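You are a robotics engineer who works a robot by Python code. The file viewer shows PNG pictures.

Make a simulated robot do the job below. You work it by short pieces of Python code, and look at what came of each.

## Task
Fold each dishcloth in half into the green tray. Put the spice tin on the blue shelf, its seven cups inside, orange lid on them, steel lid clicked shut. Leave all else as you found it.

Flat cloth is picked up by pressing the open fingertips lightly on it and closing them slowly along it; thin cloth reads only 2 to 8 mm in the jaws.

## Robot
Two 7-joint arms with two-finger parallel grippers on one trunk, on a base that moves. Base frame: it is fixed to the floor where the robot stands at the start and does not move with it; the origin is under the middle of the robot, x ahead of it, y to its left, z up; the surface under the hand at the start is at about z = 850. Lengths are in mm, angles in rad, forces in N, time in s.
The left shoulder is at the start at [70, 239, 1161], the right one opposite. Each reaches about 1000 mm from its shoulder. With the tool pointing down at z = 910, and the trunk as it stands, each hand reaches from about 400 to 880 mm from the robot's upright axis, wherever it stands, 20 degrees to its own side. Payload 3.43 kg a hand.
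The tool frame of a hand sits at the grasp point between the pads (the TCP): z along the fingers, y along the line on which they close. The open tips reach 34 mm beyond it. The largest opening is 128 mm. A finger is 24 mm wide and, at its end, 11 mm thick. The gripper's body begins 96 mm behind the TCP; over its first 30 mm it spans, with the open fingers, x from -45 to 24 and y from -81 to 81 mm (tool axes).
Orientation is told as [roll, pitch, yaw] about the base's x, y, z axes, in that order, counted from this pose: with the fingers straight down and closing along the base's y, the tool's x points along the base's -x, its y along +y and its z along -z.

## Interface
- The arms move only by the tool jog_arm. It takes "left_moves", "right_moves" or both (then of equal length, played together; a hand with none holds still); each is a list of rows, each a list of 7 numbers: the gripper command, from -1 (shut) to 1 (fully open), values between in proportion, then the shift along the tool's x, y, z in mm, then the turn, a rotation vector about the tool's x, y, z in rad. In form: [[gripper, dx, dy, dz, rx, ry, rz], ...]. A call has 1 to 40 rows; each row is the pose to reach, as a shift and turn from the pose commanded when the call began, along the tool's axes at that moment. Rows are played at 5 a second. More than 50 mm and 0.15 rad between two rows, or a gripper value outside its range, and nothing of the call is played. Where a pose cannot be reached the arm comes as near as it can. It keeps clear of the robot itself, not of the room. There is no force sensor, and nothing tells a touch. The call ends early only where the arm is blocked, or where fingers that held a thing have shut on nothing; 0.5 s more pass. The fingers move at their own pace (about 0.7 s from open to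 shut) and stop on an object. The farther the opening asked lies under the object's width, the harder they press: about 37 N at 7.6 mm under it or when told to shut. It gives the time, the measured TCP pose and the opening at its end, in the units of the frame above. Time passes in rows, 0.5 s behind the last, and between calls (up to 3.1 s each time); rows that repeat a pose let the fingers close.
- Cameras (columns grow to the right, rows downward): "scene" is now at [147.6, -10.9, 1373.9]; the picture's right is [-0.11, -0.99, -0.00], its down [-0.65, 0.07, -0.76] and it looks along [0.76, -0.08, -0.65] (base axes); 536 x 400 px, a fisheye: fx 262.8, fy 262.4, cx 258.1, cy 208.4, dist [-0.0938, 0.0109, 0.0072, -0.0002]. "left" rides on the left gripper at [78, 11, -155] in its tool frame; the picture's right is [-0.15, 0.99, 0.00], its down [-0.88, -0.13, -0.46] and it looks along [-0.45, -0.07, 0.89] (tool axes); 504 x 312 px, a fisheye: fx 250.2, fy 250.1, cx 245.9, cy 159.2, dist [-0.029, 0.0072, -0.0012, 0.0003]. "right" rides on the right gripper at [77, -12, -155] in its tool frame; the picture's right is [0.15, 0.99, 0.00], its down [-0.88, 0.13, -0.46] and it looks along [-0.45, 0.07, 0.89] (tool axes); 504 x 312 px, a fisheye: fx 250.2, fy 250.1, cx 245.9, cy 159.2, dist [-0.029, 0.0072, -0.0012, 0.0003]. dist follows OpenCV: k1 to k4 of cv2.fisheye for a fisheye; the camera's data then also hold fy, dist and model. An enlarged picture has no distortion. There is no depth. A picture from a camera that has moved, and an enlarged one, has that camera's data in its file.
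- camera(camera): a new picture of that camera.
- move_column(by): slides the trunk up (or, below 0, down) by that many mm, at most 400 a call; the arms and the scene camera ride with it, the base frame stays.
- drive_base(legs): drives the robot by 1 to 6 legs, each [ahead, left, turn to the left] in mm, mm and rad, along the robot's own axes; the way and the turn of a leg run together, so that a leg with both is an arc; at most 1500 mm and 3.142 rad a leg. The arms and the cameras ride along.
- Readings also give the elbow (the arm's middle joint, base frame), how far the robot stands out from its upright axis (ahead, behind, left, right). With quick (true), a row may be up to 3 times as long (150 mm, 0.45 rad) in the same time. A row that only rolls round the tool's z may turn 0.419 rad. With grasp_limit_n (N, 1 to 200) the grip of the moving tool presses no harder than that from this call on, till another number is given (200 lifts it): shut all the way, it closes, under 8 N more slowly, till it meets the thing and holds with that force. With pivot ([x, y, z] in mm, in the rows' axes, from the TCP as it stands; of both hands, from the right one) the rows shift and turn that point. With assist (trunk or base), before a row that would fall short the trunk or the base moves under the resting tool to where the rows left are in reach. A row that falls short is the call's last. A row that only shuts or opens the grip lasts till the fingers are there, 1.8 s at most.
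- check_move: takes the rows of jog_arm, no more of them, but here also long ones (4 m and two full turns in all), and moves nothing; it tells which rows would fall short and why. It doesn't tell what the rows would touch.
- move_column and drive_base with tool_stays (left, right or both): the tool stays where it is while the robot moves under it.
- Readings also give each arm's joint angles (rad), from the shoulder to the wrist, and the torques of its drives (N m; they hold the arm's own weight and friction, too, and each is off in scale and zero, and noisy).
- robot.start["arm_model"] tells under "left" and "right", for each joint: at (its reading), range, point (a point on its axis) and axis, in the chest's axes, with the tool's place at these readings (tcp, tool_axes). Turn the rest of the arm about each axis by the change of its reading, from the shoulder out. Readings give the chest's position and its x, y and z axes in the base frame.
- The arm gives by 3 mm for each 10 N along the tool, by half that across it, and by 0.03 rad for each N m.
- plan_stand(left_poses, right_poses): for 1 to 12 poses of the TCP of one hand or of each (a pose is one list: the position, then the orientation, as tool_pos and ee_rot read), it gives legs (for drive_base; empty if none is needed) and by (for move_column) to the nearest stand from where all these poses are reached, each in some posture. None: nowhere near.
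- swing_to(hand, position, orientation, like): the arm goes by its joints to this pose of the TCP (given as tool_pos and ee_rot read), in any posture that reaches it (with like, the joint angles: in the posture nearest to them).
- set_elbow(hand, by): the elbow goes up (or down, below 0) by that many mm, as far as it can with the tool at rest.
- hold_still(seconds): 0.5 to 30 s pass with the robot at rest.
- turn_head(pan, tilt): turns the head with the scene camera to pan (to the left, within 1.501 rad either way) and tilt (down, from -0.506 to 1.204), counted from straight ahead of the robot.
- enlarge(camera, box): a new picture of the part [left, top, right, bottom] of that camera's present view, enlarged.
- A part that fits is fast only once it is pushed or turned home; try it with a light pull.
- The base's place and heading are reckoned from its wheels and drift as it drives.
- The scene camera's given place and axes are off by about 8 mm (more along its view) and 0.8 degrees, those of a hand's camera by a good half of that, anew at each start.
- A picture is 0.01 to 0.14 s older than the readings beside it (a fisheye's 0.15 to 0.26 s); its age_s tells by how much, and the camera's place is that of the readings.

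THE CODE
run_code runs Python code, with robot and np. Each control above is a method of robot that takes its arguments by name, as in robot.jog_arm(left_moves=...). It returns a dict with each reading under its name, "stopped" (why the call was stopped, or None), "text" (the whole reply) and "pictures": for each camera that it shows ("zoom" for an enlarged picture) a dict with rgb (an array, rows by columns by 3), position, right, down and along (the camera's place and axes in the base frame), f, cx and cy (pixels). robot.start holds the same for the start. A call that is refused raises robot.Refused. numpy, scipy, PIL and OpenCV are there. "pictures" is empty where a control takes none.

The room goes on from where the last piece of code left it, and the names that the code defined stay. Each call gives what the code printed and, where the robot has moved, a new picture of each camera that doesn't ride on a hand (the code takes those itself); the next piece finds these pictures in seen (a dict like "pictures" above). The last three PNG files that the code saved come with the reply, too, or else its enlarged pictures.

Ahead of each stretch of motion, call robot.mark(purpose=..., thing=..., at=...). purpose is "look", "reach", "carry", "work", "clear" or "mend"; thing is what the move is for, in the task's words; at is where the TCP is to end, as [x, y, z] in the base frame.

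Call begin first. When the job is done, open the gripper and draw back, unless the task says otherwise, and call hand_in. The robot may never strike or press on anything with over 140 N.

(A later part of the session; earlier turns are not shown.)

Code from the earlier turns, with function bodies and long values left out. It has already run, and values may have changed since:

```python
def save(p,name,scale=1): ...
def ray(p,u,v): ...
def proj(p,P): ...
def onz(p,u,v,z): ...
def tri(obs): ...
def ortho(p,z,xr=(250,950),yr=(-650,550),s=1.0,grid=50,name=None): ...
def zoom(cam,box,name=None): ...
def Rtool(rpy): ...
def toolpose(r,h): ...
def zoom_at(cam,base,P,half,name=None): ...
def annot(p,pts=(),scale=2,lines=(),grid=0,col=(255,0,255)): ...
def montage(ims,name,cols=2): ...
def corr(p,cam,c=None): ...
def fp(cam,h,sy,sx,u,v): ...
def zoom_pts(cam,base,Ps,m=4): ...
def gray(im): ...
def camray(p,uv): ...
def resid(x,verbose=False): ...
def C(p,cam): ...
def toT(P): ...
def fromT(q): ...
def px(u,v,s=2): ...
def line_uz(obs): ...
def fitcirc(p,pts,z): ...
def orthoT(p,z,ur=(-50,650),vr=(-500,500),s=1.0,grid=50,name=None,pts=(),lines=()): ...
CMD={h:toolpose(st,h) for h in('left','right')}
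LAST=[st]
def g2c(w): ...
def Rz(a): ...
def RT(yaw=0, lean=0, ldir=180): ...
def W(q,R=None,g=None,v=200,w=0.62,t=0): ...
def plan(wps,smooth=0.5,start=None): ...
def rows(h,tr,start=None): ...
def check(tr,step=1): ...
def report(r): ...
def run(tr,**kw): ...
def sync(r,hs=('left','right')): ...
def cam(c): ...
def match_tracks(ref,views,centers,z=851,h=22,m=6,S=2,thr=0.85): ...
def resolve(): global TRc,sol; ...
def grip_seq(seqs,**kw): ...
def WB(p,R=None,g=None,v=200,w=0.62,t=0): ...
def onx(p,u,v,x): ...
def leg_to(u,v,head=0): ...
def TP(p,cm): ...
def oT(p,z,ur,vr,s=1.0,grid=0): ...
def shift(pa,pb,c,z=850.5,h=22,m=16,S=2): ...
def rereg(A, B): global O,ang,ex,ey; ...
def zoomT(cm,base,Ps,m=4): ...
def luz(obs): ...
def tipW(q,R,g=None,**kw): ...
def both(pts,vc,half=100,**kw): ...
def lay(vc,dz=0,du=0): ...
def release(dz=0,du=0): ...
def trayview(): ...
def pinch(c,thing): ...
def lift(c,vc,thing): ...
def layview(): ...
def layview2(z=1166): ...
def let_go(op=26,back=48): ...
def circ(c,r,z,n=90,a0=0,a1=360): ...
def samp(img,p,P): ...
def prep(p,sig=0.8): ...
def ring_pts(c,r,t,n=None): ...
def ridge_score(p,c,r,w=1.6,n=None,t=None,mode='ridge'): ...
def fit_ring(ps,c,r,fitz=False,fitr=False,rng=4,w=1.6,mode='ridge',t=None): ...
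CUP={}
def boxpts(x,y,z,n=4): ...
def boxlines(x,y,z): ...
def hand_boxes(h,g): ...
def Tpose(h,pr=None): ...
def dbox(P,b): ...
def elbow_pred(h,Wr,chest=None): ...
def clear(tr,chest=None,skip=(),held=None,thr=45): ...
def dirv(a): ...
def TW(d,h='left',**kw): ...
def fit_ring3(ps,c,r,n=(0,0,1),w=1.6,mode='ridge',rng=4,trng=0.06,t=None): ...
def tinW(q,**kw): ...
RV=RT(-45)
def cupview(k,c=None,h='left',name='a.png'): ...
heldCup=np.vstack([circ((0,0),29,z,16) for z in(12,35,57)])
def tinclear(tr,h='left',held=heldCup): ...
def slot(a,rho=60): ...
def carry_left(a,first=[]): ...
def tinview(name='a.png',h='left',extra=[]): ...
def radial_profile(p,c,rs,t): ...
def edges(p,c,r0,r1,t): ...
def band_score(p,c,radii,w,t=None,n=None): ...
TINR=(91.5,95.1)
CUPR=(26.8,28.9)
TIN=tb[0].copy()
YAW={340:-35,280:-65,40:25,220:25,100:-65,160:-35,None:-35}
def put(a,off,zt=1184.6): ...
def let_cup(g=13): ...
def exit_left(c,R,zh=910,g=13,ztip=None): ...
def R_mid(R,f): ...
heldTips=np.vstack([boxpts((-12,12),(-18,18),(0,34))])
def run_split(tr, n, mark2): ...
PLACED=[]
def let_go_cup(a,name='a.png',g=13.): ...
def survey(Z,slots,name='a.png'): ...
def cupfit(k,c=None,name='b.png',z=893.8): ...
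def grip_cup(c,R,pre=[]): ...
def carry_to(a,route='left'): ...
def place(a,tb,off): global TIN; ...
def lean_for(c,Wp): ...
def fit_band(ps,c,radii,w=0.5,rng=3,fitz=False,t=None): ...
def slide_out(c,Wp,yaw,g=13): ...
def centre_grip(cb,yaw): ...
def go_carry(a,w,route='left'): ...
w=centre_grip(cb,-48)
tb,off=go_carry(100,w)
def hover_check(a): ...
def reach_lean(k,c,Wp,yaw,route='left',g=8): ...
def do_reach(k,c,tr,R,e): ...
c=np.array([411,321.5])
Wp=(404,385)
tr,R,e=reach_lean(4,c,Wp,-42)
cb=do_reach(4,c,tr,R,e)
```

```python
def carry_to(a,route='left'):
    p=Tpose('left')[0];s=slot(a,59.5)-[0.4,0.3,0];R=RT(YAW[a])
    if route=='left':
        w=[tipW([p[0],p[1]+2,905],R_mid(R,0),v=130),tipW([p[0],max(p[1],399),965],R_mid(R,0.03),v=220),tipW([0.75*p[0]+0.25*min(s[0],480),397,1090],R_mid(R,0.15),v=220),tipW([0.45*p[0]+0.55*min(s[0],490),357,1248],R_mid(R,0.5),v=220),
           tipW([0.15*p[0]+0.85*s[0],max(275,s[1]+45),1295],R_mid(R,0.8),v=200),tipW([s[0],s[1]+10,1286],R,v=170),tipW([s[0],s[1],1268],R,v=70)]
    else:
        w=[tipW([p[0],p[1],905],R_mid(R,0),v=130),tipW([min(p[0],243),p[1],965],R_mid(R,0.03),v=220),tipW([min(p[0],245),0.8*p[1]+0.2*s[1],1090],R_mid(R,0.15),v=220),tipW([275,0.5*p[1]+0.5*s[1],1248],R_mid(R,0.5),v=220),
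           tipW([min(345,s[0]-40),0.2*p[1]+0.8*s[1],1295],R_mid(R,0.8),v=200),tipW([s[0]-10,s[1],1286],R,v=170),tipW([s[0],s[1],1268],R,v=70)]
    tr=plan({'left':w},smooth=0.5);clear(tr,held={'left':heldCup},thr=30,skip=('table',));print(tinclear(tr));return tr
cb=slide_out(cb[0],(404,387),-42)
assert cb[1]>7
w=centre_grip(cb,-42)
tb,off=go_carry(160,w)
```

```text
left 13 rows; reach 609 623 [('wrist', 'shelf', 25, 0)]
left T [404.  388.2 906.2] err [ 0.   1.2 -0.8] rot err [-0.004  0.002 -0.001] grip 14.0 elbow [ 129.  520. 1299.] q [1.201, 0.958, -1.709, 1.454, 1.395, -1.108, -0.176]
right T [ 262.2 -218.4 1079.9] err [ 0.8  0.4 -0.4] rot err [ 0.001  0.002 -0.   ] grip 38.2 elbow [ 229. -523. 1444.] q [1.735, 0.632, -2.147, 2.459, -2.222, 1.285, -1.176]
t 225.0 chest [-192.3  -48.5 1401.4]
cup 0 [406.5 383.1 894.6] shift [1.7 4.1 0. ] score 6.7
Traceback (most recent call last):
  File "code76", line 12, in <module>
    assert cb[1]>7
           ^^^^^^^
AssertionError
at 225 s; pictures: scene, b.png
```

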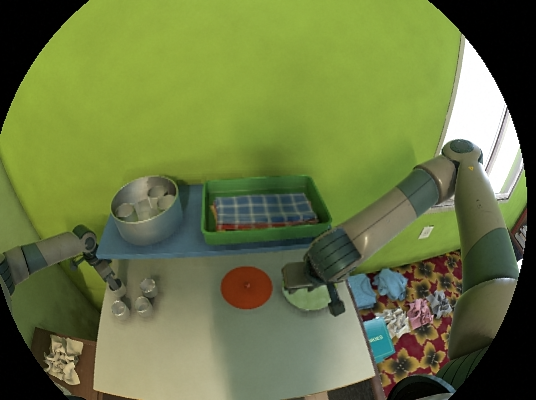

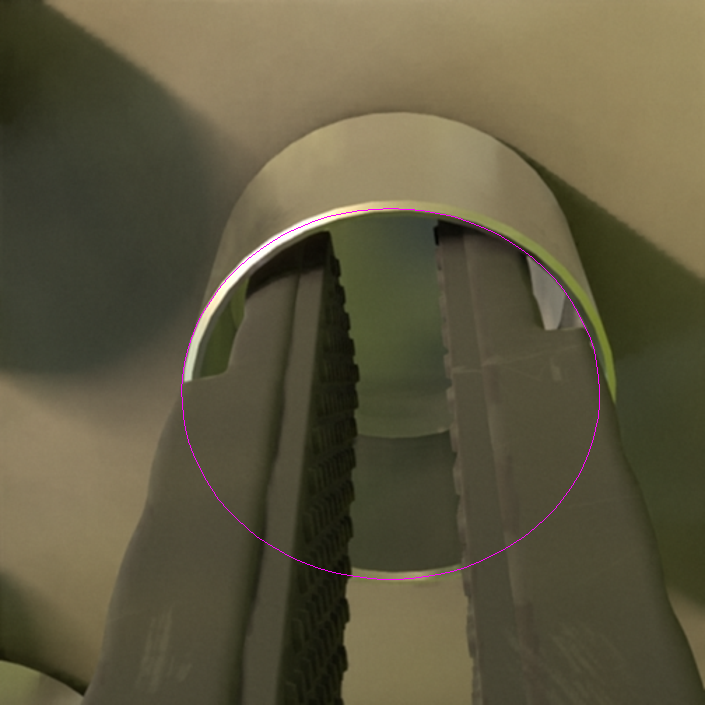

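```python
cb=cupfit(0,cb[0]+[0.5,1,0],z=894.6,name='c.png')
assert cb[1]>7.5
w=centre_grip(cb,-42)
tb,off=go_carry(160,w)
```

```text
cup 0 [407.1 384.1 894.6] shift [0.2 0.  0. ] score 7.9
left T [406.9 384.6 906.4] err [-0.2  1.4 -0.6] rot err [-0.001  0.003 -0.001] grip 26.6 elbow [ 132.  516. 1298.] q [1.201, 0.948, -1.705, 1.447, 1.396, -1.114, -0.173]
right T [ 261.9 -218.3 1080.1] err [ 0.6  0.5 -0.2] rot err [ 0.001  0.002 -0.   ] grip 38.2 elbow [ 229. -523. 1444.] q [1.735, 0.632, -2.147, 2.459, -2.222, 1.285, -1.178]
t 236.9 chest [-192.6  -48.4 1401.4]
left 18 rows; reach 539 621 [('body', 'shelf', 20, 3), ('wrist', 'shelf', 26, 0)]
[99, 101, 106, 111, 113, 112, 108, 100, 90, 77, 55, 31, 27, 30, 24, 16, 10, 8]
every row is in reach
left T [ 395.7  185.4 1301.3] err [ 1.1 -0.  -0.7] rot err [ 0.004  0.    -0.002] grip 26.6 elbow [ 202.  457. 1475.] q [1.785, 0.756, -1.503, 1.789, 1.77, -1.749, 0.45]
right T [ 262.  -218.7 1080. ] err [ 0.6  0.2 -0.3] rot err [ 0.001  0.002 -0.   ] grip 38.2 elbow [ 229. -523. 1444.] q [1.737, 0.632, -2.145, 2.461, -2.222, 1.286, -1.176]
t 241.1 chest [-192.1  -48.9 1401.2]
tin [ 450.9  164.9 1238. ] 10.6
 slot 340 rho 61.9 az 339.2 score 4.7
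 slot 280 rho 61.1 az 278.2 score 6.6
 slot 100 rho 61.3 az 99.8 score 9.7
cup minus commanded [ 1.65 -0.48] score 9.5
at 242 s; pictures: scene, c.png, a.png, b.png
```

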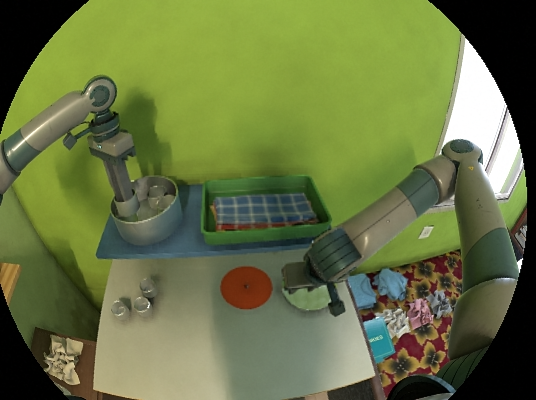

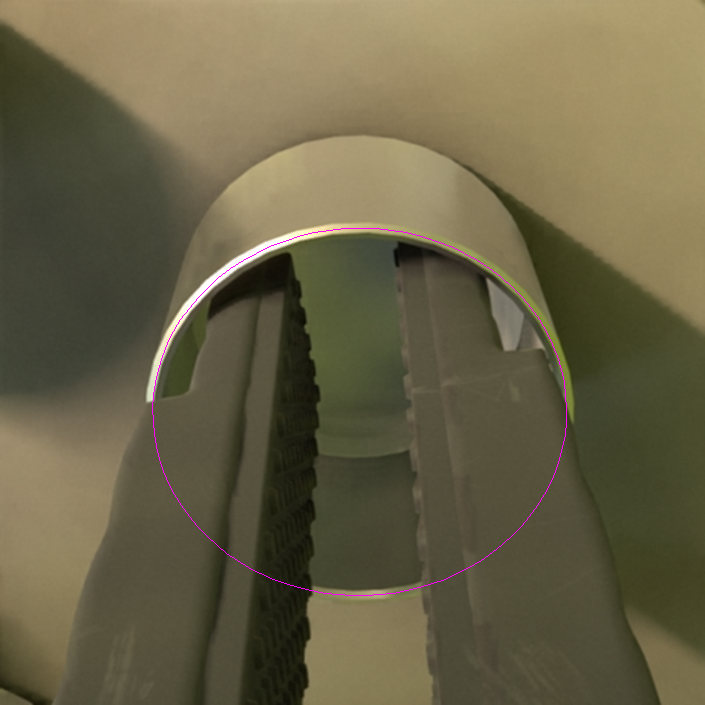

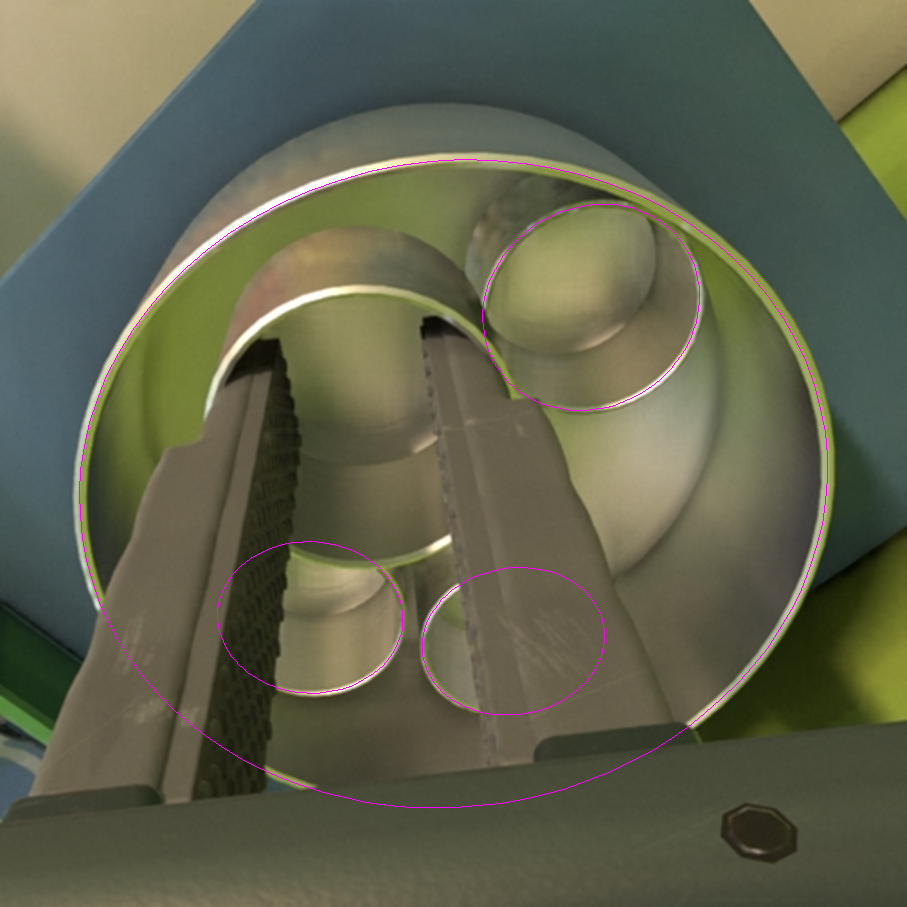

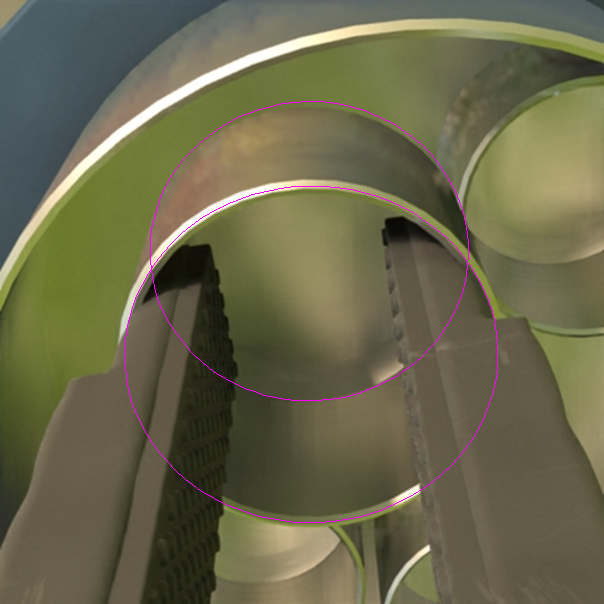

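```python
def slide_out(c,Wp,yaw,g=13):
    th,ld,dv=lean_for(c,Wp);R=RT(yaw,th,ld)
    err=toT(np.array(LAST[0]['left_tool_pos']))[:2]-toT(CMD['left'][0])[:2]
    e=np.array(c[:2])-dv*np.tan(np.radians(th))*10-err
    tr=plan({'left':[tipW([*e,903],R,None,v=40),tipW([*e,875],R,None,v=60)]},smooth=0.3)
    t2=plan({'left':[tipW([*Wp,873],RT(yaw),g,v=60)]},smooth=0.4,start={'left':tr['left'][-1]})
    clear({'left':tr['left']+t2['left']},thr=25,skip=('table',))
    robot.mark(purpose='carry',thing='cup',at=t2['left'][-1][0].tolist())
    r=run({'left':tr['left']+t2['left']})
    cam('left')
    return cupfit(0,np.array(Wp)+[0,1]-dv*5.5,z=894.6,name='c.png')
Z1=place(160,tb,off+[-0.4,0.3]);assert Z1 is not None
c=np.array([312.5,351.5]);Wp=(298,376)
tr,R,e=reach_lean(1,c,Wp,-25)
cb=do_reach(1,c,tr,R,e)
survey(Z1,PLACED)
```

```text
left T [ 392.5  186.  1220.2] err [ 0.8 -0.2  0.2] rot err [ 0.004  0.    -0.002] grip 27.0 elbow [ 200.  466. 1436.] q [1.677, 0.782, -1.564, 1.854, 1.663, -1.63, 0.469]
right T [ 261.8 -218.8 1080. ] err [ 0.4 -0.  -0.3] rot err [ 0.001  0.002 -0.   ] grip 38.2 elbow [ 229. -523. 1443.] q [1.737, 0.632, -2.145, 2.461, -2.222, 1.286, -1.176]
t 246.7 chest [-192.5  -49.1 1401. ]
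left T [ 392.9  186.3 1298.7] err [ 1.2  0.1 -1.3] rot err [ 0.003  0.002 -0.002] grip 13.0 elbow [ 200.  459. 1472.] q [1.778, 0.761, -1.496, 1.799, 1.766, -1.749, 0.456]
right T [ 262.1 -218.8 1079.9] err [ 0.7 -0.  -0.4] rot err [ 0.001  0.002 -0.   ] grip 38.2 elbow [ 229. -523. 1443.] q [1.737, 0.632, -2.145, 2.461, -2.222, 1.286, -1.176]
t 249.2 chest [-192.2  -49.1 1400.9]
lean 6.052620217780781 120.61860540890939
left 17 rows; reach 475 533 [('elbow', 'wood', 2, 16), ('upper', 'wood', 9, 16), ('fore', 'wood', 22, 16), ('wrist', 'shelf', 26, 16)]
[29, 28, 29, 48, 75, 102, 128, 151, 164, 167, 167, 166, 160, 148, 131, 121, 117]
every row is in reach
left T [311.5 352.8 943.6] err [ 0.3  0.3 -1.2] rot err [ 0.     0.004 -0.001] grip 9.7 elbow [  62.  569. 1329.] q [1.229, 1.161, -1.758, 1.876, 1.299, -1.042, 0.349]
right T [ 262.  -218.1 1080. ] err [ 0.7  0.7 -0.3] rot err [-0.001  0.003 -0.001] grip 38.2 elbow [ 229. -523. 1444.] q [1.735, 0.632, -2.147, 2.459, -2.222, 1.285, -1.178]
t 253.0 chest [-192.8  -48.2 1401.4]
cup 1 [312.7 350.8 894.8] shift [ 0.2 -0.7  0. ] score 8.5
tin [ 454.7  165.9 1238. ] 6.9
 slot 340 rho 63.8 az 338.0 score 5.4
 slot 280 rho 64.7 az 277.9 score 5.7
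 slot 100 rho 60.4 az 102.0 score 8.1
 slot 160 rho 62.3 az 160.6 score 8.2
at 253 s; pictures: scene, b.png, a.png
```

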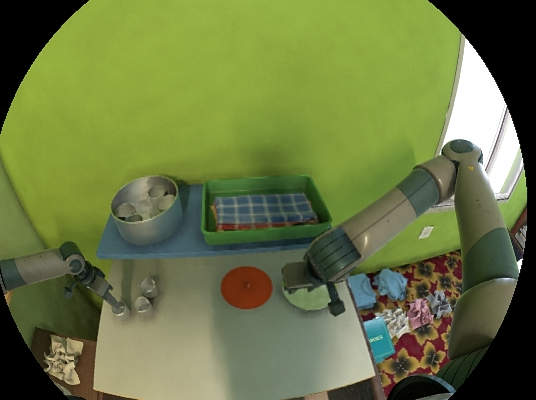

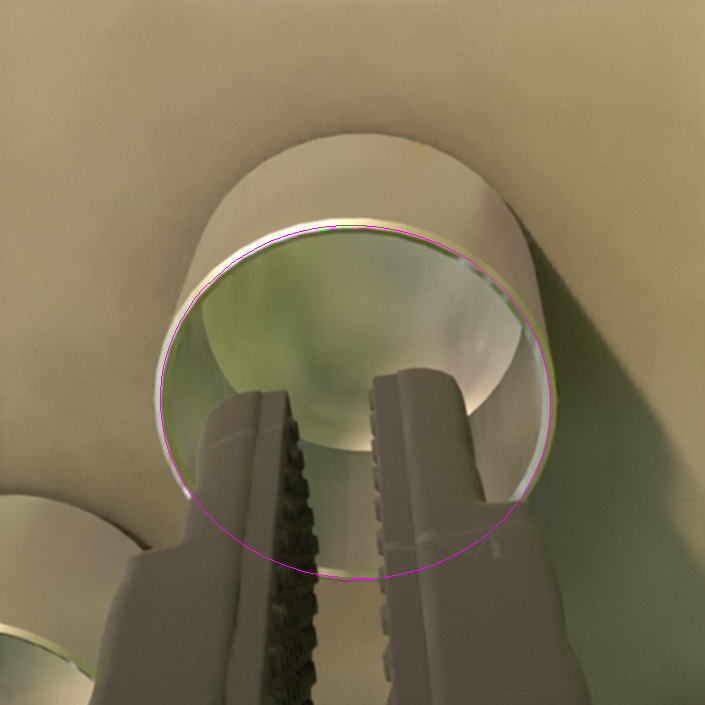

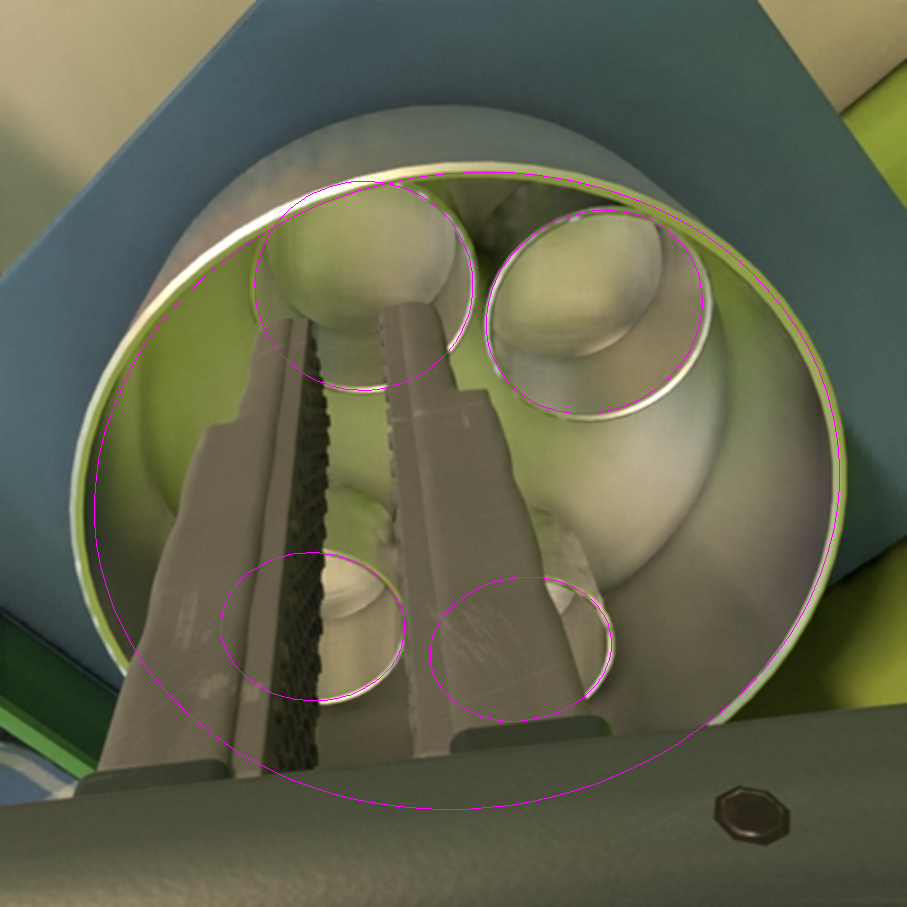

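```python
def elbow_pred(h,Wr,chest=None):
    ch=toT(LAST[0]['chest position']) if chest is None else np.array(chest,float);s=1 if h=='left' else -1
    def frame(S,Wr):
        D=Wr-S;L=np.linalg.norm(D);d=D/L;n=np.cross([0,0,1.],d)*s;n/=np.linalg.norm(n);return L,d,n,np.cross(d,n)*s
    p,R=Tpose(h,toolpose(LAST[0],h));S0=toT(LAST[0]['chest position'])+[66,s*239,0];_,d,n,m=frame(S0,p-236*R[:,2]);E0=toT(LAST[0][h+'_elbow'])-S0
    sw=np.arctan2(E0@m,E0@n)
    S=ch+[66,s*239,0];L,d,n,m=frame(S,Wr);a=(429.5**2-338**2+L*L)/(2*L);o=np.sqrt(max(429.5**2-a*a,0))
    return S,S+d*a+(n*np.cos(sw)+m*np.sin(sw))*o,L
p,R=Tpose('left');print(elbow_pred('left',p-236*R[:,2]))
cb=slide_out(cb[0],(297,377),-25)
assert cb[1]>7
w=centre_grip(cb,-25)
tb,off=go_carry(40,w)
```

```text
(array([-126.843,  190.829, 1401.4  ]), array([  64.946,  568.015, 1327.793]), np.float64(513.5201294164316))
left 10 rows; reach 515 530 []
left T [297.3 377.7 906.1] err [ 0.3  0.7 -0.9] rot err [-0.002  0.002 -0.002] grip 11.5 elbow [  68.  562. 1315.] q [1.176, 1.133, -1.782, 1.817, 1.239, -1.07, 0.354]
right T [ 262.1 -218.2 1080. ] err [ 0.7  0.6 -0.3] rot err [-0.001  0.003 -0.001] grip 38.2 elbow [ 229. -523. 1444.] q [1.735, 0.632, -2.147, 2.457, -2.222, 1.285, -1.178]
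t 255.4 chest [-192.8  -48.2 1401.4]
cup 0 [302.6 374.4 894.6] shift [2.8 1.1 0. ] score 8.1
left T [302.5 374.2 906.3] err [ 0.2  0.2 -0.7] rot err [ 0.004  0.    -0.001] grip 26.6 elbow [  74.  560. 1313.] q [1.18, 1.119, -1.778, 1.806, 1.237, -1.08, 0.36]
right T [ 262.  -218.2 1080. ] err [ 0.6  0.6 -0.3] rot err [ 0.001  0.002 -0.   ] grip 38.2 elbow [ 229. -523. 1444.] q [1.735, 0.632, -2.147, 2.459, -2.222, 1.285, -1.178]
t 262.1 chest [-192.9  -48.2 1401.4]
left 19 rows; reach 506 639 [('body', 'shelf', 22, 5), ('wrist', 'shelf', 22, 0)]
[133, 136, 142, 146, 145, 139, 130, 118, 104, 90, 72, 48, 25, 26, 29, 24, 16, 10, 8]
every row is in reach
left T [ 496.8  203.1 1301. ] err [ 0.6  0.2 -1. ] rot err [ 0.    -0.002 -0.002] grip 27.0 elbow [ 233.  414. 1477.] q [1.777, 0.63, -1.545, 1.393, 1.707, -1.742, 1.216]
right T [ 262.1 -218.9 1079.9] err [ 0.7 -0.1 -0.4] rot err [ 0.001  0.002 -0.   ] grip 38.2 elbow [ 229. -523. 1444.] q [1.737, 0.632, -2.147, 2.461, -2.222, 1.286, -1.176]
t 267.3 chest [-191.6  -49.2 1401.3]
tin [ 451.4  164.3 1238. ] 14.4
 slot 340 rho 61.8 az 339.3 score 11.3
 slot 280 rho 61.0 az 278.0 score 11.4
 slot 100 rho 61.4 az 100.0 score 12.7
 slot 160 rho 62.0 az 158.5 score 11.7
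cup minus commanded [1.09 0.82] score 11.1
at 269 s; pictures: scene, c.png, a.png, b.png
```

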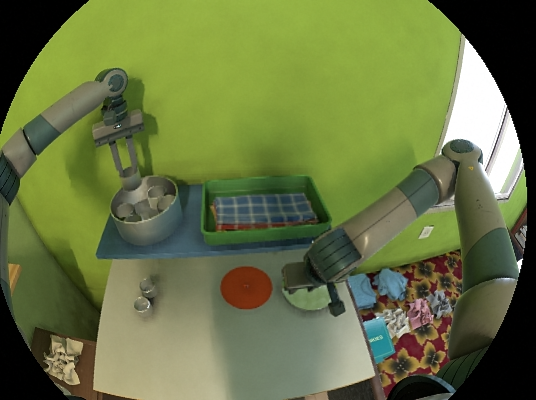

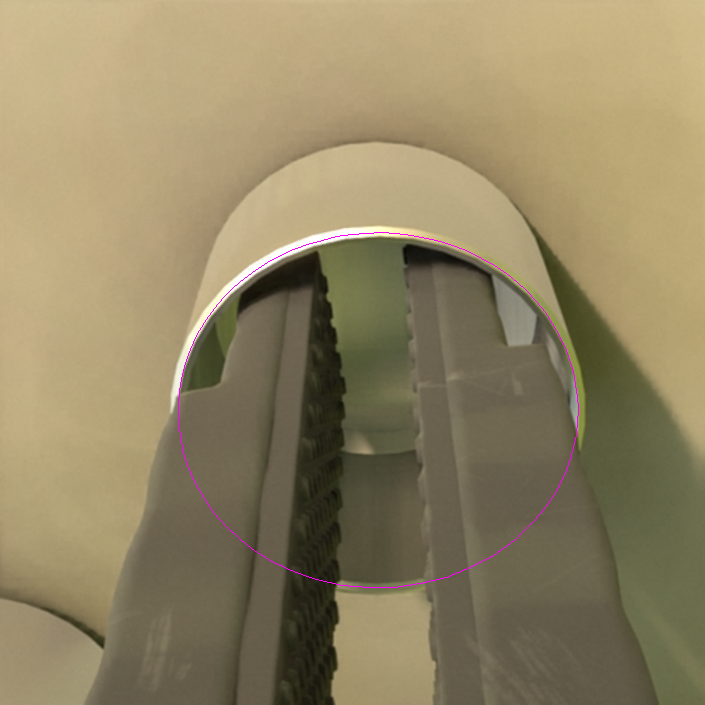

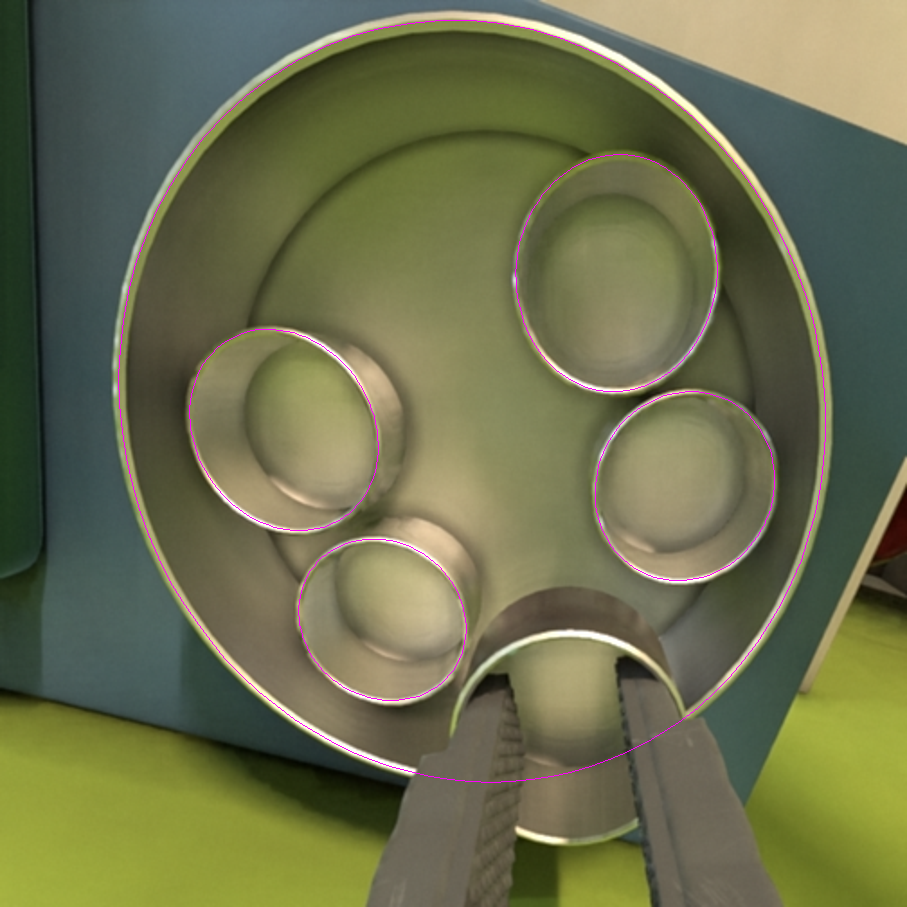

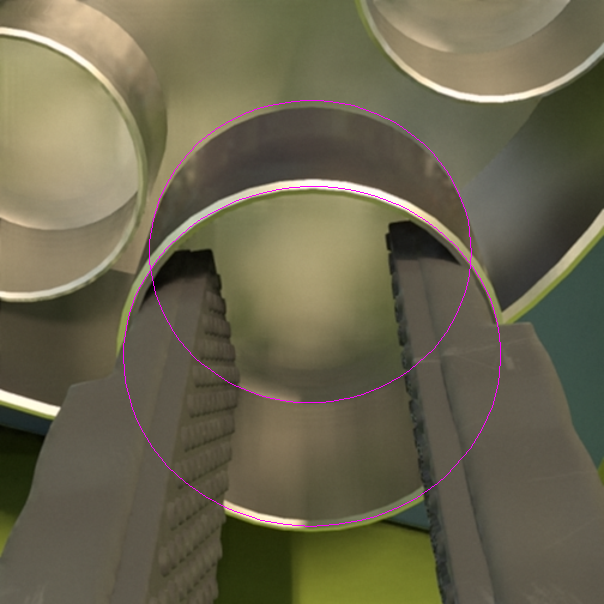

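```python
Z1=place(40,tb,off+[0,0.2]);assert Z1 is not None
c=np.array([332.6,261.8]);Wp=(255,266)
tr,R,e=reach_lean(2,c,Wp,5,route='front')
```

```text
left T [ 498.2  203.6 1220.2] err [0.6 0.7 0.2] rot err [-0.002 -0.    -0.002] grip 27.0 elbow [ 233.  422. 1438.] q [1.672, 0.653, -1.585, 1.442, 1.641, -1.623, 1.23]
right T [ 262.  -219.1 1079.9] err [ 0.7 -0.3 -0.4] rot err [ 0.001  0.002 -0.   ] grip 38.2 elbow [ 229. -523. 1444.] q [1.735, 0.632, -2.147, 2.461, -2.224, 1.286, -1.176]
t 273.3 chest [-191.9  -49.3 1401.4]
left T [ 497.9  203.7 1299.3] err [ 0.3  0.8 -0.7] rot err [-0.002  0.002 -0.002] grip 13.0 elbow [ 233.  413. 1478.] q [1.782, 0.63, -1.555, 1.386, 1.714, -1.735, 1.211]
right T [ 262.1 -218.9 1079.9] err [ 0.7 -0.1 -0.4] rot err [ 0.001  0.002 -0.   ] grip 38.2 elbow [ 229. -523. 1443.] q [1.737, 0.632, -2.145, 2.463, -2.22, 1.286, -1.176]
t 276.4 chest [-191.6  -49.2 1400.7]
lean 16.727969839596224 176.9019625148139
left 19 rows; reach 380 629 [('elbow', 'wood', 19, 14), ('wrist', 'shelf', 23, 18), ('ring', 'shelf', 24, 18), ('upper', 'wood', 26, 14)]
[34, 39, 33, 28, 29, 46, 70, 90, 106, 114, 116, 116, 114, 104, 86, 65, 49, 39, 35]
at 276 s; pictures: scene, 357_zoom.png
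```

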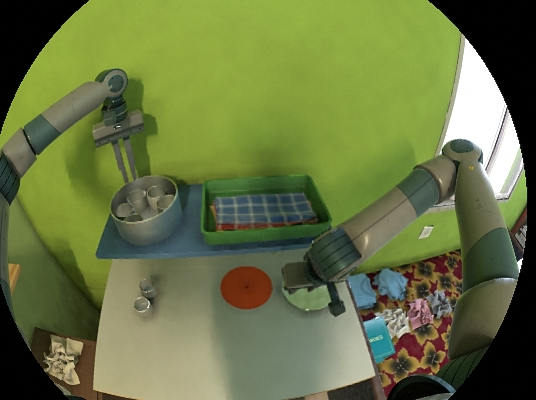

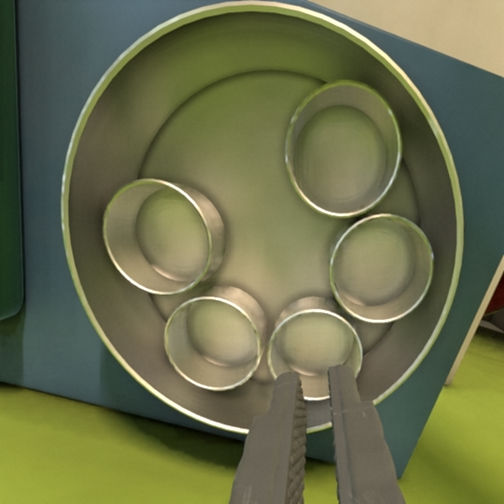

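```python
Wp=(254,245)
tr,R,e=reach_lean(2,c,Wp,10,route='front')
cb=do_reach(2,c,tr,R,e)
Z=TP(zoomT('left',cam('left'),circ(CUP[3],45,894,12).tolist()),'left');print(fit_band([Z],[410.5,250,894.8],CUPR,w=0.35,rng=4))
```

```text
lean 17.318705005511035 -167.93511558947458
left 19 rows; reach 376 628 [('wrist', 'shelf', 24, 18), ('ring', 'shelf', 25, 18), ('elbow', 'wood', 29, 14), ('box', 'shelf', 30, 13)]
[34, 40, 34, 28, 28, 43, 66, 85, 99, 106, 107, 107, 105, 95, 78, 60, 46, 38, 35]
every row is in reach
left T [325.4 259.9 943. ] err [-0.3  0.7 -0.5] rot err [ 0.003 -0.001  0.001] grip 8.6 elbow [ 120.  527. 1300.] q [1.206, 0.983, -1.81, 2.091, 0.773, -1.197, 1.517]
right T [ 262.  -218.5 1079.9] err [ 0.6  0.3 -0.4] rot err [ 0.001  0.002 -0.   ] grip 38.2 elbow [ 229. -523. 1443.] q [1.735, 0.634, -2.145, 2.459, -2.222, 1.286, -1.178]
t 280.6 chest [-192.7  -48.7 1401.3]
cup 2 [335.3 262.1 894.8] shift [2.7 0.3 0. ] score 8.2
(array([413.572, 251.426, 894.8  ]), np.float64(2.707369327545166))
at 281 s; pictures: scene, b.png
```

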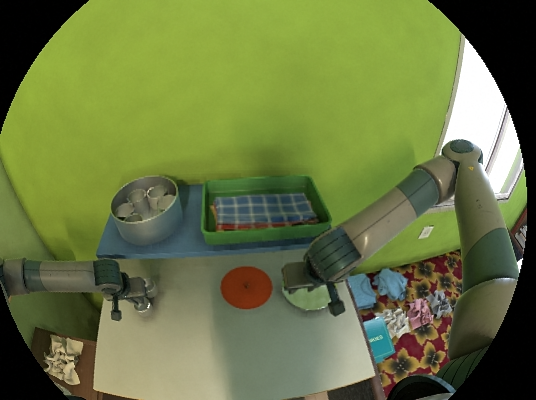

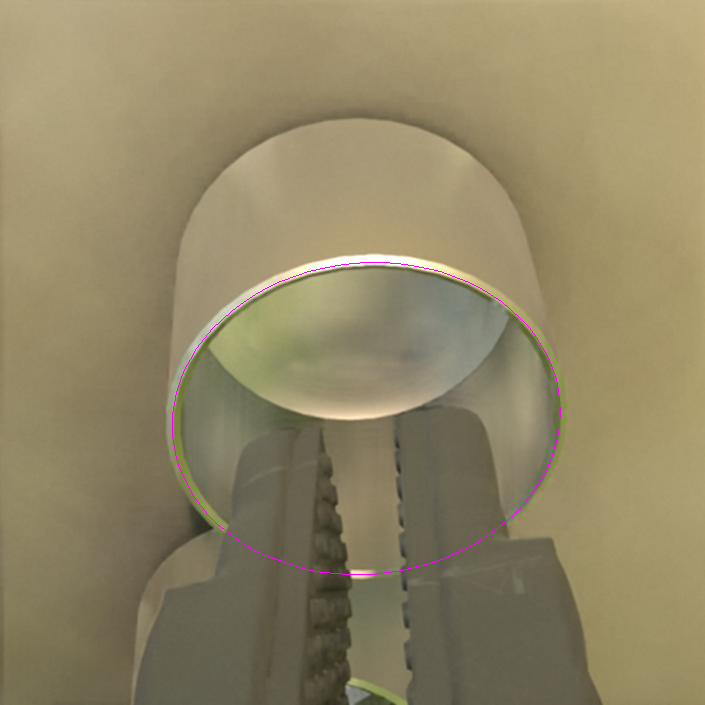

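```python
YAW[218.3]=25
cb=slide_out(cb[0]-[0.8,0,0],(251,245),10)
assert cb[1]>7
w=centre_grip(cb,10)
tb,off=go_carry(218.3,w,'front')
```

```text
left 14 rows; reach 453 470 [('wrist', 'shelf', 24, 0)]
left T [251.6 245.6 906.9] err [ 0.6  0.6 -0.1] rot err [-0.003 -0.003  0.   ] grip 13.7 elbow [ 121.  524. 1291.] q [1.176, 0.969, -1.848, 2.061, 1.047, -1.168, 1.415]
right T [ 262.2 -218.5 1079.8] err [ 0.9  0.3 -0.5] rot err [ 0.001  0.002 -0.   ] grip 38.2 elbow [ 229. -523. 1443.] q [1.733, 0.632, -2.145, 2.457, -2.224, 1.285, -1.178]
t 283.7 chest [-192.6  -48.6 1402.1]
cup 0 [257.9 246.8 894.6] shift [ 1.6 -0.3  0. ] score 8.3
left T [257.1 247.3 906.2] err [-0.3  0.8 -0.8] rot err [-0.001  0.002  0.   ] grip 26.3 elbow [ 122.  522. 1291.] q [1.178, 0.965, -1.843, 2.04, 1.066, -1.164, 1.395]
right T [ 262.  -218.5 1079.9] err [ 0.6  0.3 -0.4] rot err [ 0.001  0.002 -0.   ] grip 38.2 elbow [ 229. -523. 1443.] q [1.733, 0.632, -2.145, 2.457, -2.224, 1.286, -1.178]
t 294.7 chest [-192.7  -48.7 1402.1]
left 18 rows; reach 378 552 [('wrist', 'shelf', 23, 0)]
[87, 88, 92, 96, 97, 94, 89, 82, 73, 64, 48, 26, 21, 28, 25, 16, 10, 8]
every row is in reach
left T [ 404.8  127.6 1301.4] err [ 0.5  0.5 -0.6] rot err [0.003 0.004 0.004] grip 26.6 elbow [ 229.  415. 1490.] q [1.813, 0.635, -1.548, 1.742, 1.792, -1.702, 1.571]
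right T [ 262.  -219.  1079.9] err [ 0.6 -0.2 -0.4] rot err [ 0.001  0.002 -0.   ] grip 38.2 elbow [ 229. -523. 1443.] q [1.735, 0.632, -2.145, 2.461, -2.222, 1.288, -1.176]
t 299.0 chest [-191.9  -49.3 1401.3]
tin [ 451.3  164.  1238. ] 10.1
 slot 340 rho 62.3 az 339.6 score 6.8
 slot 280 rho 61.1 az 277.8 score 5.3
 slot 100 rho 61.7 az 99.8 score 9.4
 slot 160 rho 62.0 az 158.2 score 10.3
 slot 40 rho 61.6 az 39.2 score 5.3
cup minus commanded [1.55 0.99] score 10.3
at 300 s; pictures: scene, c.png, a.png, b.png
```

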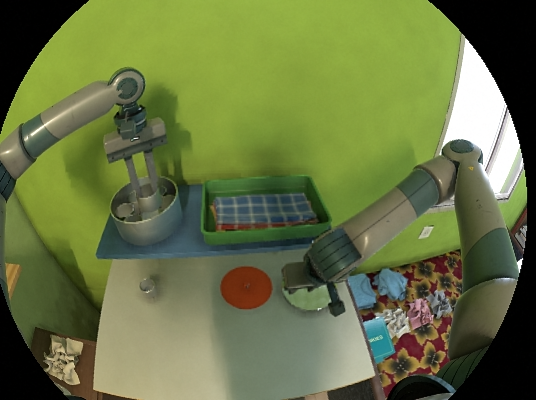

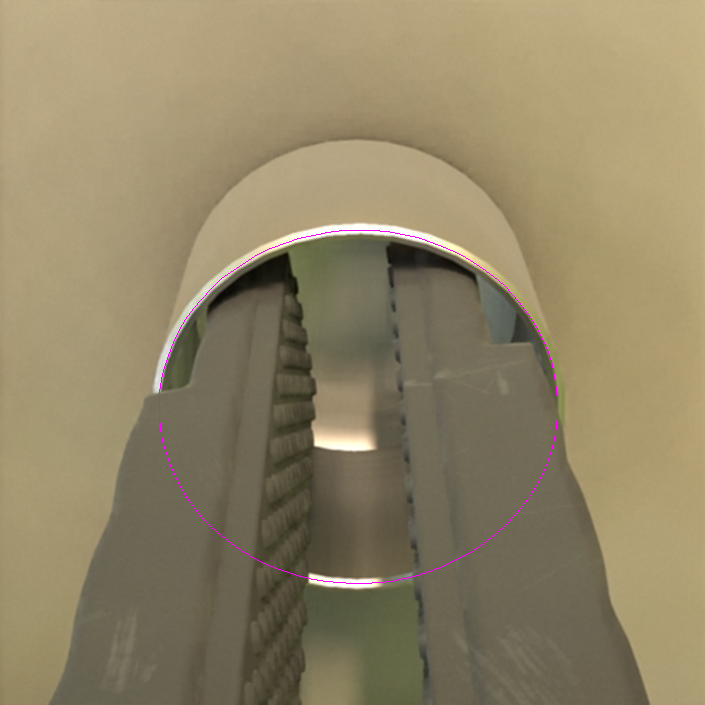

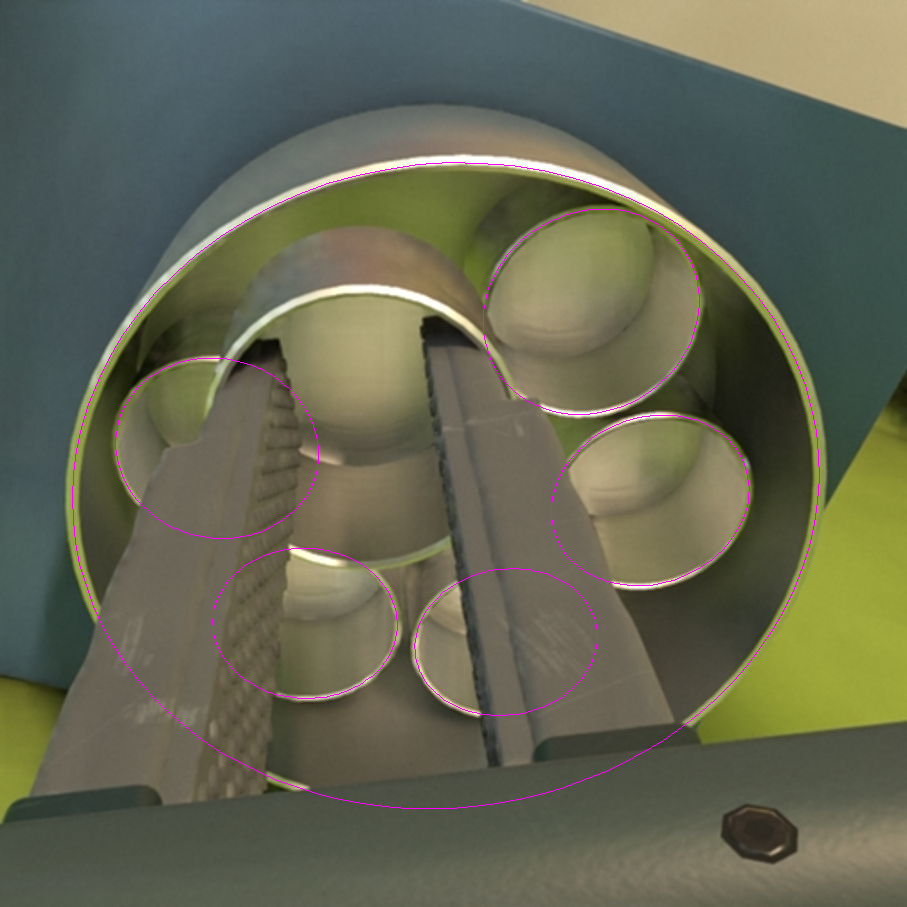

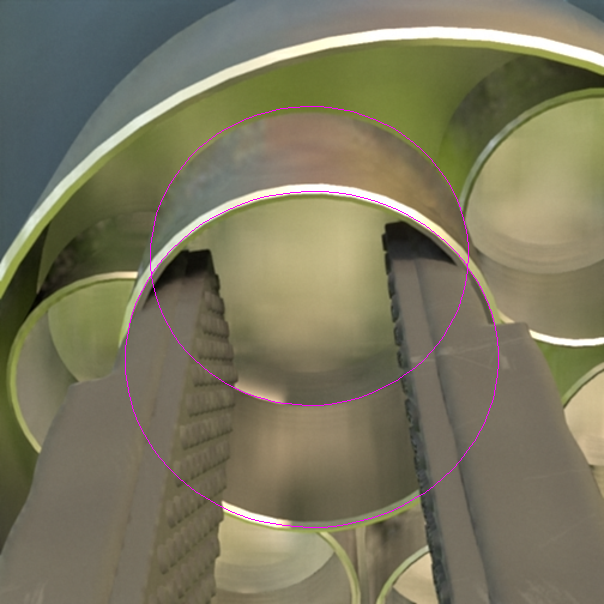

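```python
YAW[218.0]=25
Z1=place(218.0,tb,off+[-0.3,-0.1]);assert Z1 is not None
c=np.array([411.0,249.0]);Wp=(398,380)
tr,R,e=reach_lean(3,c,Wp,-75)
```

```text
left T [ 402.   125.6 1220.1] err [0.6 0.5 0.1] rot err [0.002 0.002 0.002] grip 27.0 elbow [ 234.  421. 1444.] q [1.691, 0.651, -1.587, 1.806, 1.676, -1.606, 1.602]
right T [ 262.  -219.1 1079.9] err [ 0.7 -0.3 -0.4] rot err [ 0.001  0.002 -0.   ] grip 38.2 elbow [ 229. -523. 1443.] q [1.735, 0.634, -2.145, 2.461, -2.222, 1.288, -1.176]
t 304.3 chest [-191.9  -49.3 1401.3]
left T [ 401.6  125.4 1299.2] err [ 0.1  0.3 -0.8] rot err [0.003 0.002 0.004] grip 13.0 elbow [ 229.  414. 1490.] q [1.815, 0.634, -1.553, 1.756, 1.792, -1.695, 1.583]
right T [ 262.  -219.1 1079.9] err [ 0.7 -0.3 -0.4] rot err [ 0.001  0.002 -0.   ] grip 38.2 elbow [ 229. -523. 1443.] q [1.735, 0.634, -2.143, 2.461, -2.22, 1.286, -1.178]
t 306.7 chest [-192.   -49.3 1400.9]
lean 29.180882012603202 95.66728567823912
left 26 rows; reach 544 611 [('wrist', 'shelf', 15, 25), ('ring', 'shelf', 16, 24), ('box', 'brkL5', 27, 25), ('box', 'shelf', 27, 19), ('box', 'brkL6', 28, 25), ('box', 'brkL7', 29, 25)]
[33, 38, 33, 28, 28, 31, 46, 60, 72, 85, 97, 110, 123, 130, 133, 134, 134, 127, 109, 82, 55, 33, 13, 1, 0, 0]
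at 307 s; pictures: scene, 382_zoom.png
```

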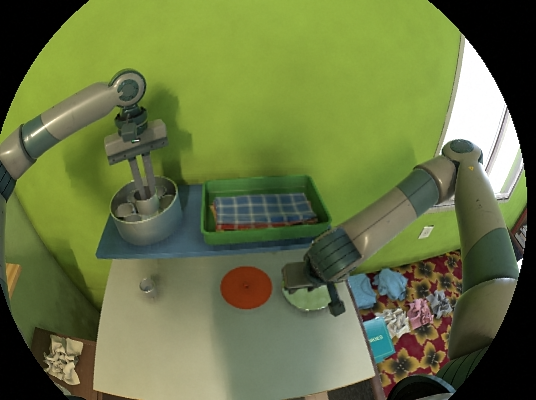

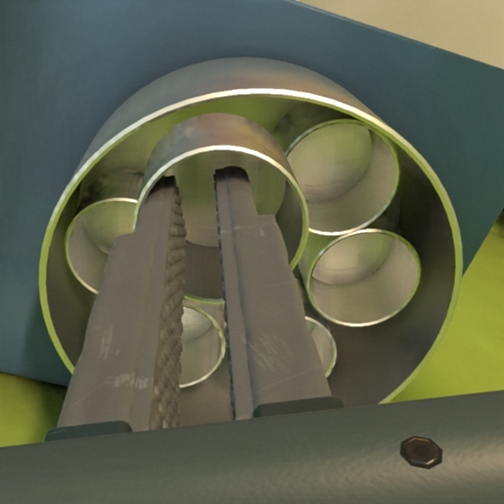

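```python
b=cam('left');Z=TP(zoomT('left',b,circ(TIN,104,1238,16).tolist()),'left');annot(Z,scale=2).save('a.png')
sN=cam('scene');S_=TP(zoomT('scene',sN,circ(TIN,105,1290,8).tolist()+circ(TIN,105,1170,8).tolist()),'scene');annot(S_,scale=2).save('b.png')
```

```text
at 307 s; pictures: a.png, b.png
```

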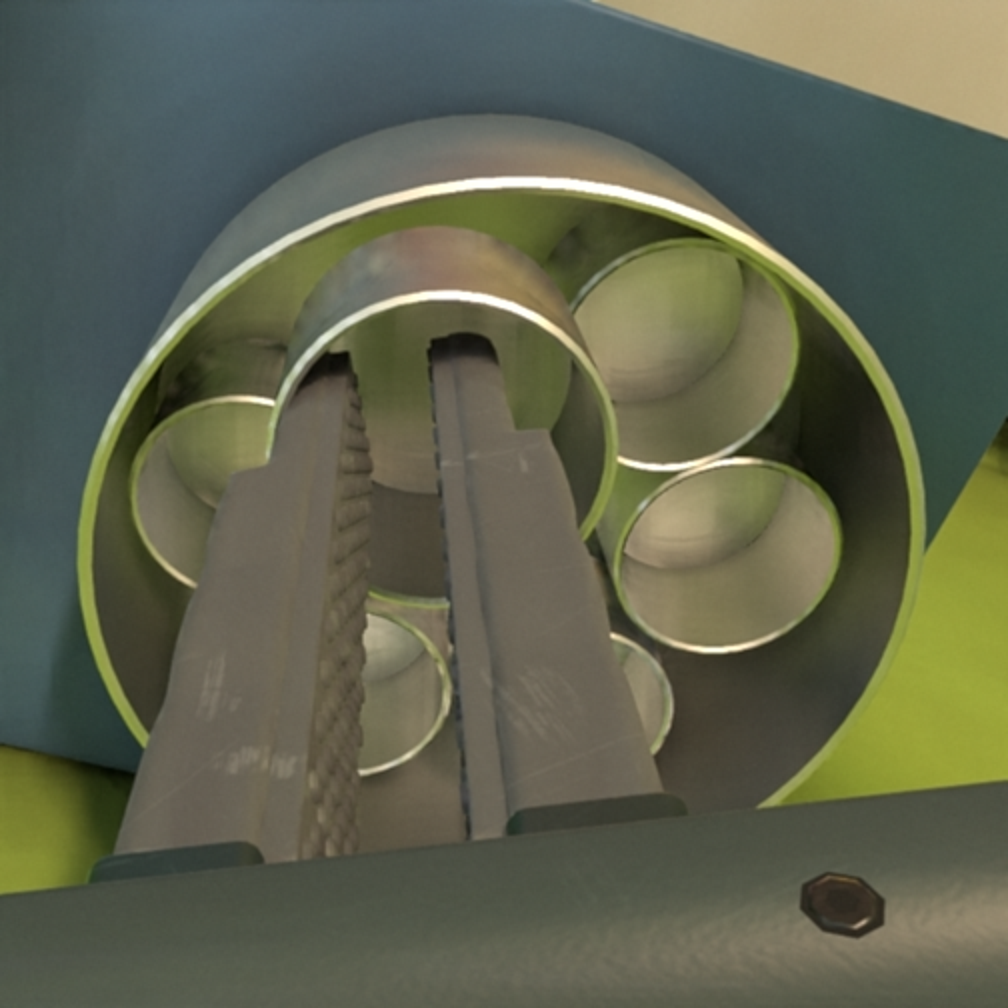

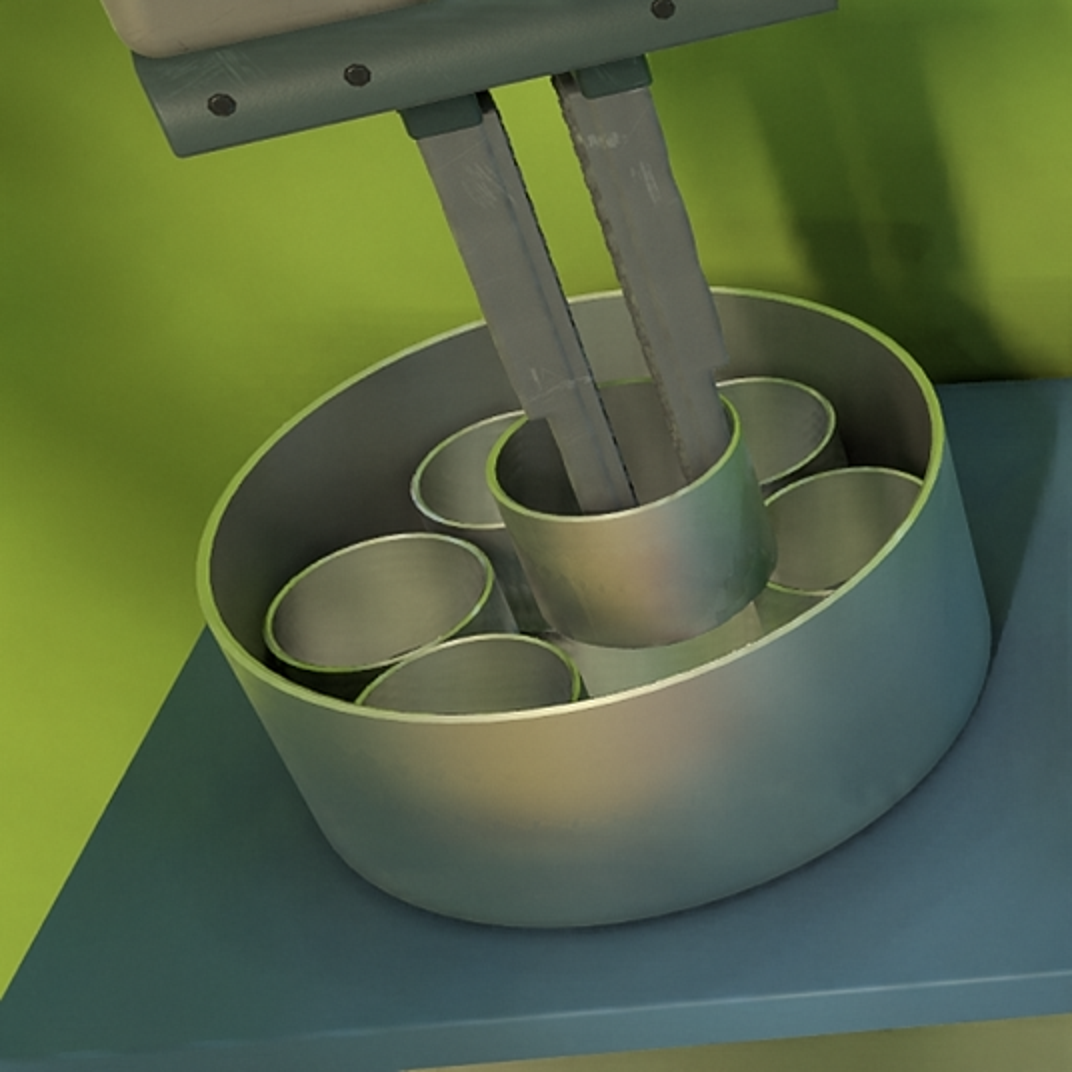

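```python
p,R=Tpose('left',toolpose(LAST[0],'left'));c0=p+R[:,2]*11.8+R[:,1]*7
Zc=TP(zoomT('left',b,circ(c0,42,c0[2],12).tolist()),'left');Sc=TP(zoomT('scene',sN,circ(c0,42,c0[2]+25,8).tolist()+circ(c0,42,c0[2]-45,8).tolist()),'scene')
cb=fit_band([Zc],c0,CUPR,w=0.35,rng=3,fitz=True);print(cb,R.T@(cb[0]-p));print(fit_band([Zc],c0,CUPR,w=0.35,rng=3),fit_band([Sc],c0,CUPR,w=0.35,rng=3))
montage([annot(Zc,lines=[circ(cb[0],27.85,cb[0][2]),circ(cb[0],28.9,cb[0][2]-44)],scale=1.4),annot(Sc,scale=1.4)],'b.png')
tb=fit_band([Z],TIN,TINR,rng=3);print(tb);L=[circ(tb[0],93.3,1238)]
for a in(340,278,100,156,39):
    s=slot(a,61.7)*[1,1,0]+[0,0,1207.8];q=fit_band([Z],s,CUPR,w=0.45,rng=4.5);d=q[0]-tb[0]
    print(' slot',a,'rho',round(np.hypot(d[0],d[1]),1),'az',round(np.degrees(np.arctan2(d[1],d[0]))%360,1),'score',round(q[1],1));L.append(circ(q[0],27.85,1207.8))
annot(Z,lines=L,scale=1.8).save('a.png')
```

```text
(array([ 399.665,  132.249, 1287.861]), np.float64(8.793966293334961)) [-1.232  7.018 11.358]
(array([ 399.896,  132.357, 1287.421]), np.float64(8.725719451904297)) (array([ 398.025,  131.683, 1287.421]), np.float64(8.88074779510498))
(array([ 451.34 ,  164.821, 1238.   ]), np.float64(8.14206314086914))
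 slot 340 rho 62.8 az 340.1 score 5.5
 slot 278 rho 61.7 az 278.5 score 6.1
 slot 100 rho 62.2 az 99.0 score 10.6
 slot 156 rho 62.4 az 154.3 score 9.0
 slot 39 rho 62.7 az 39.6 score 4.1
at 307 s; pictures: b.png, a.png
```

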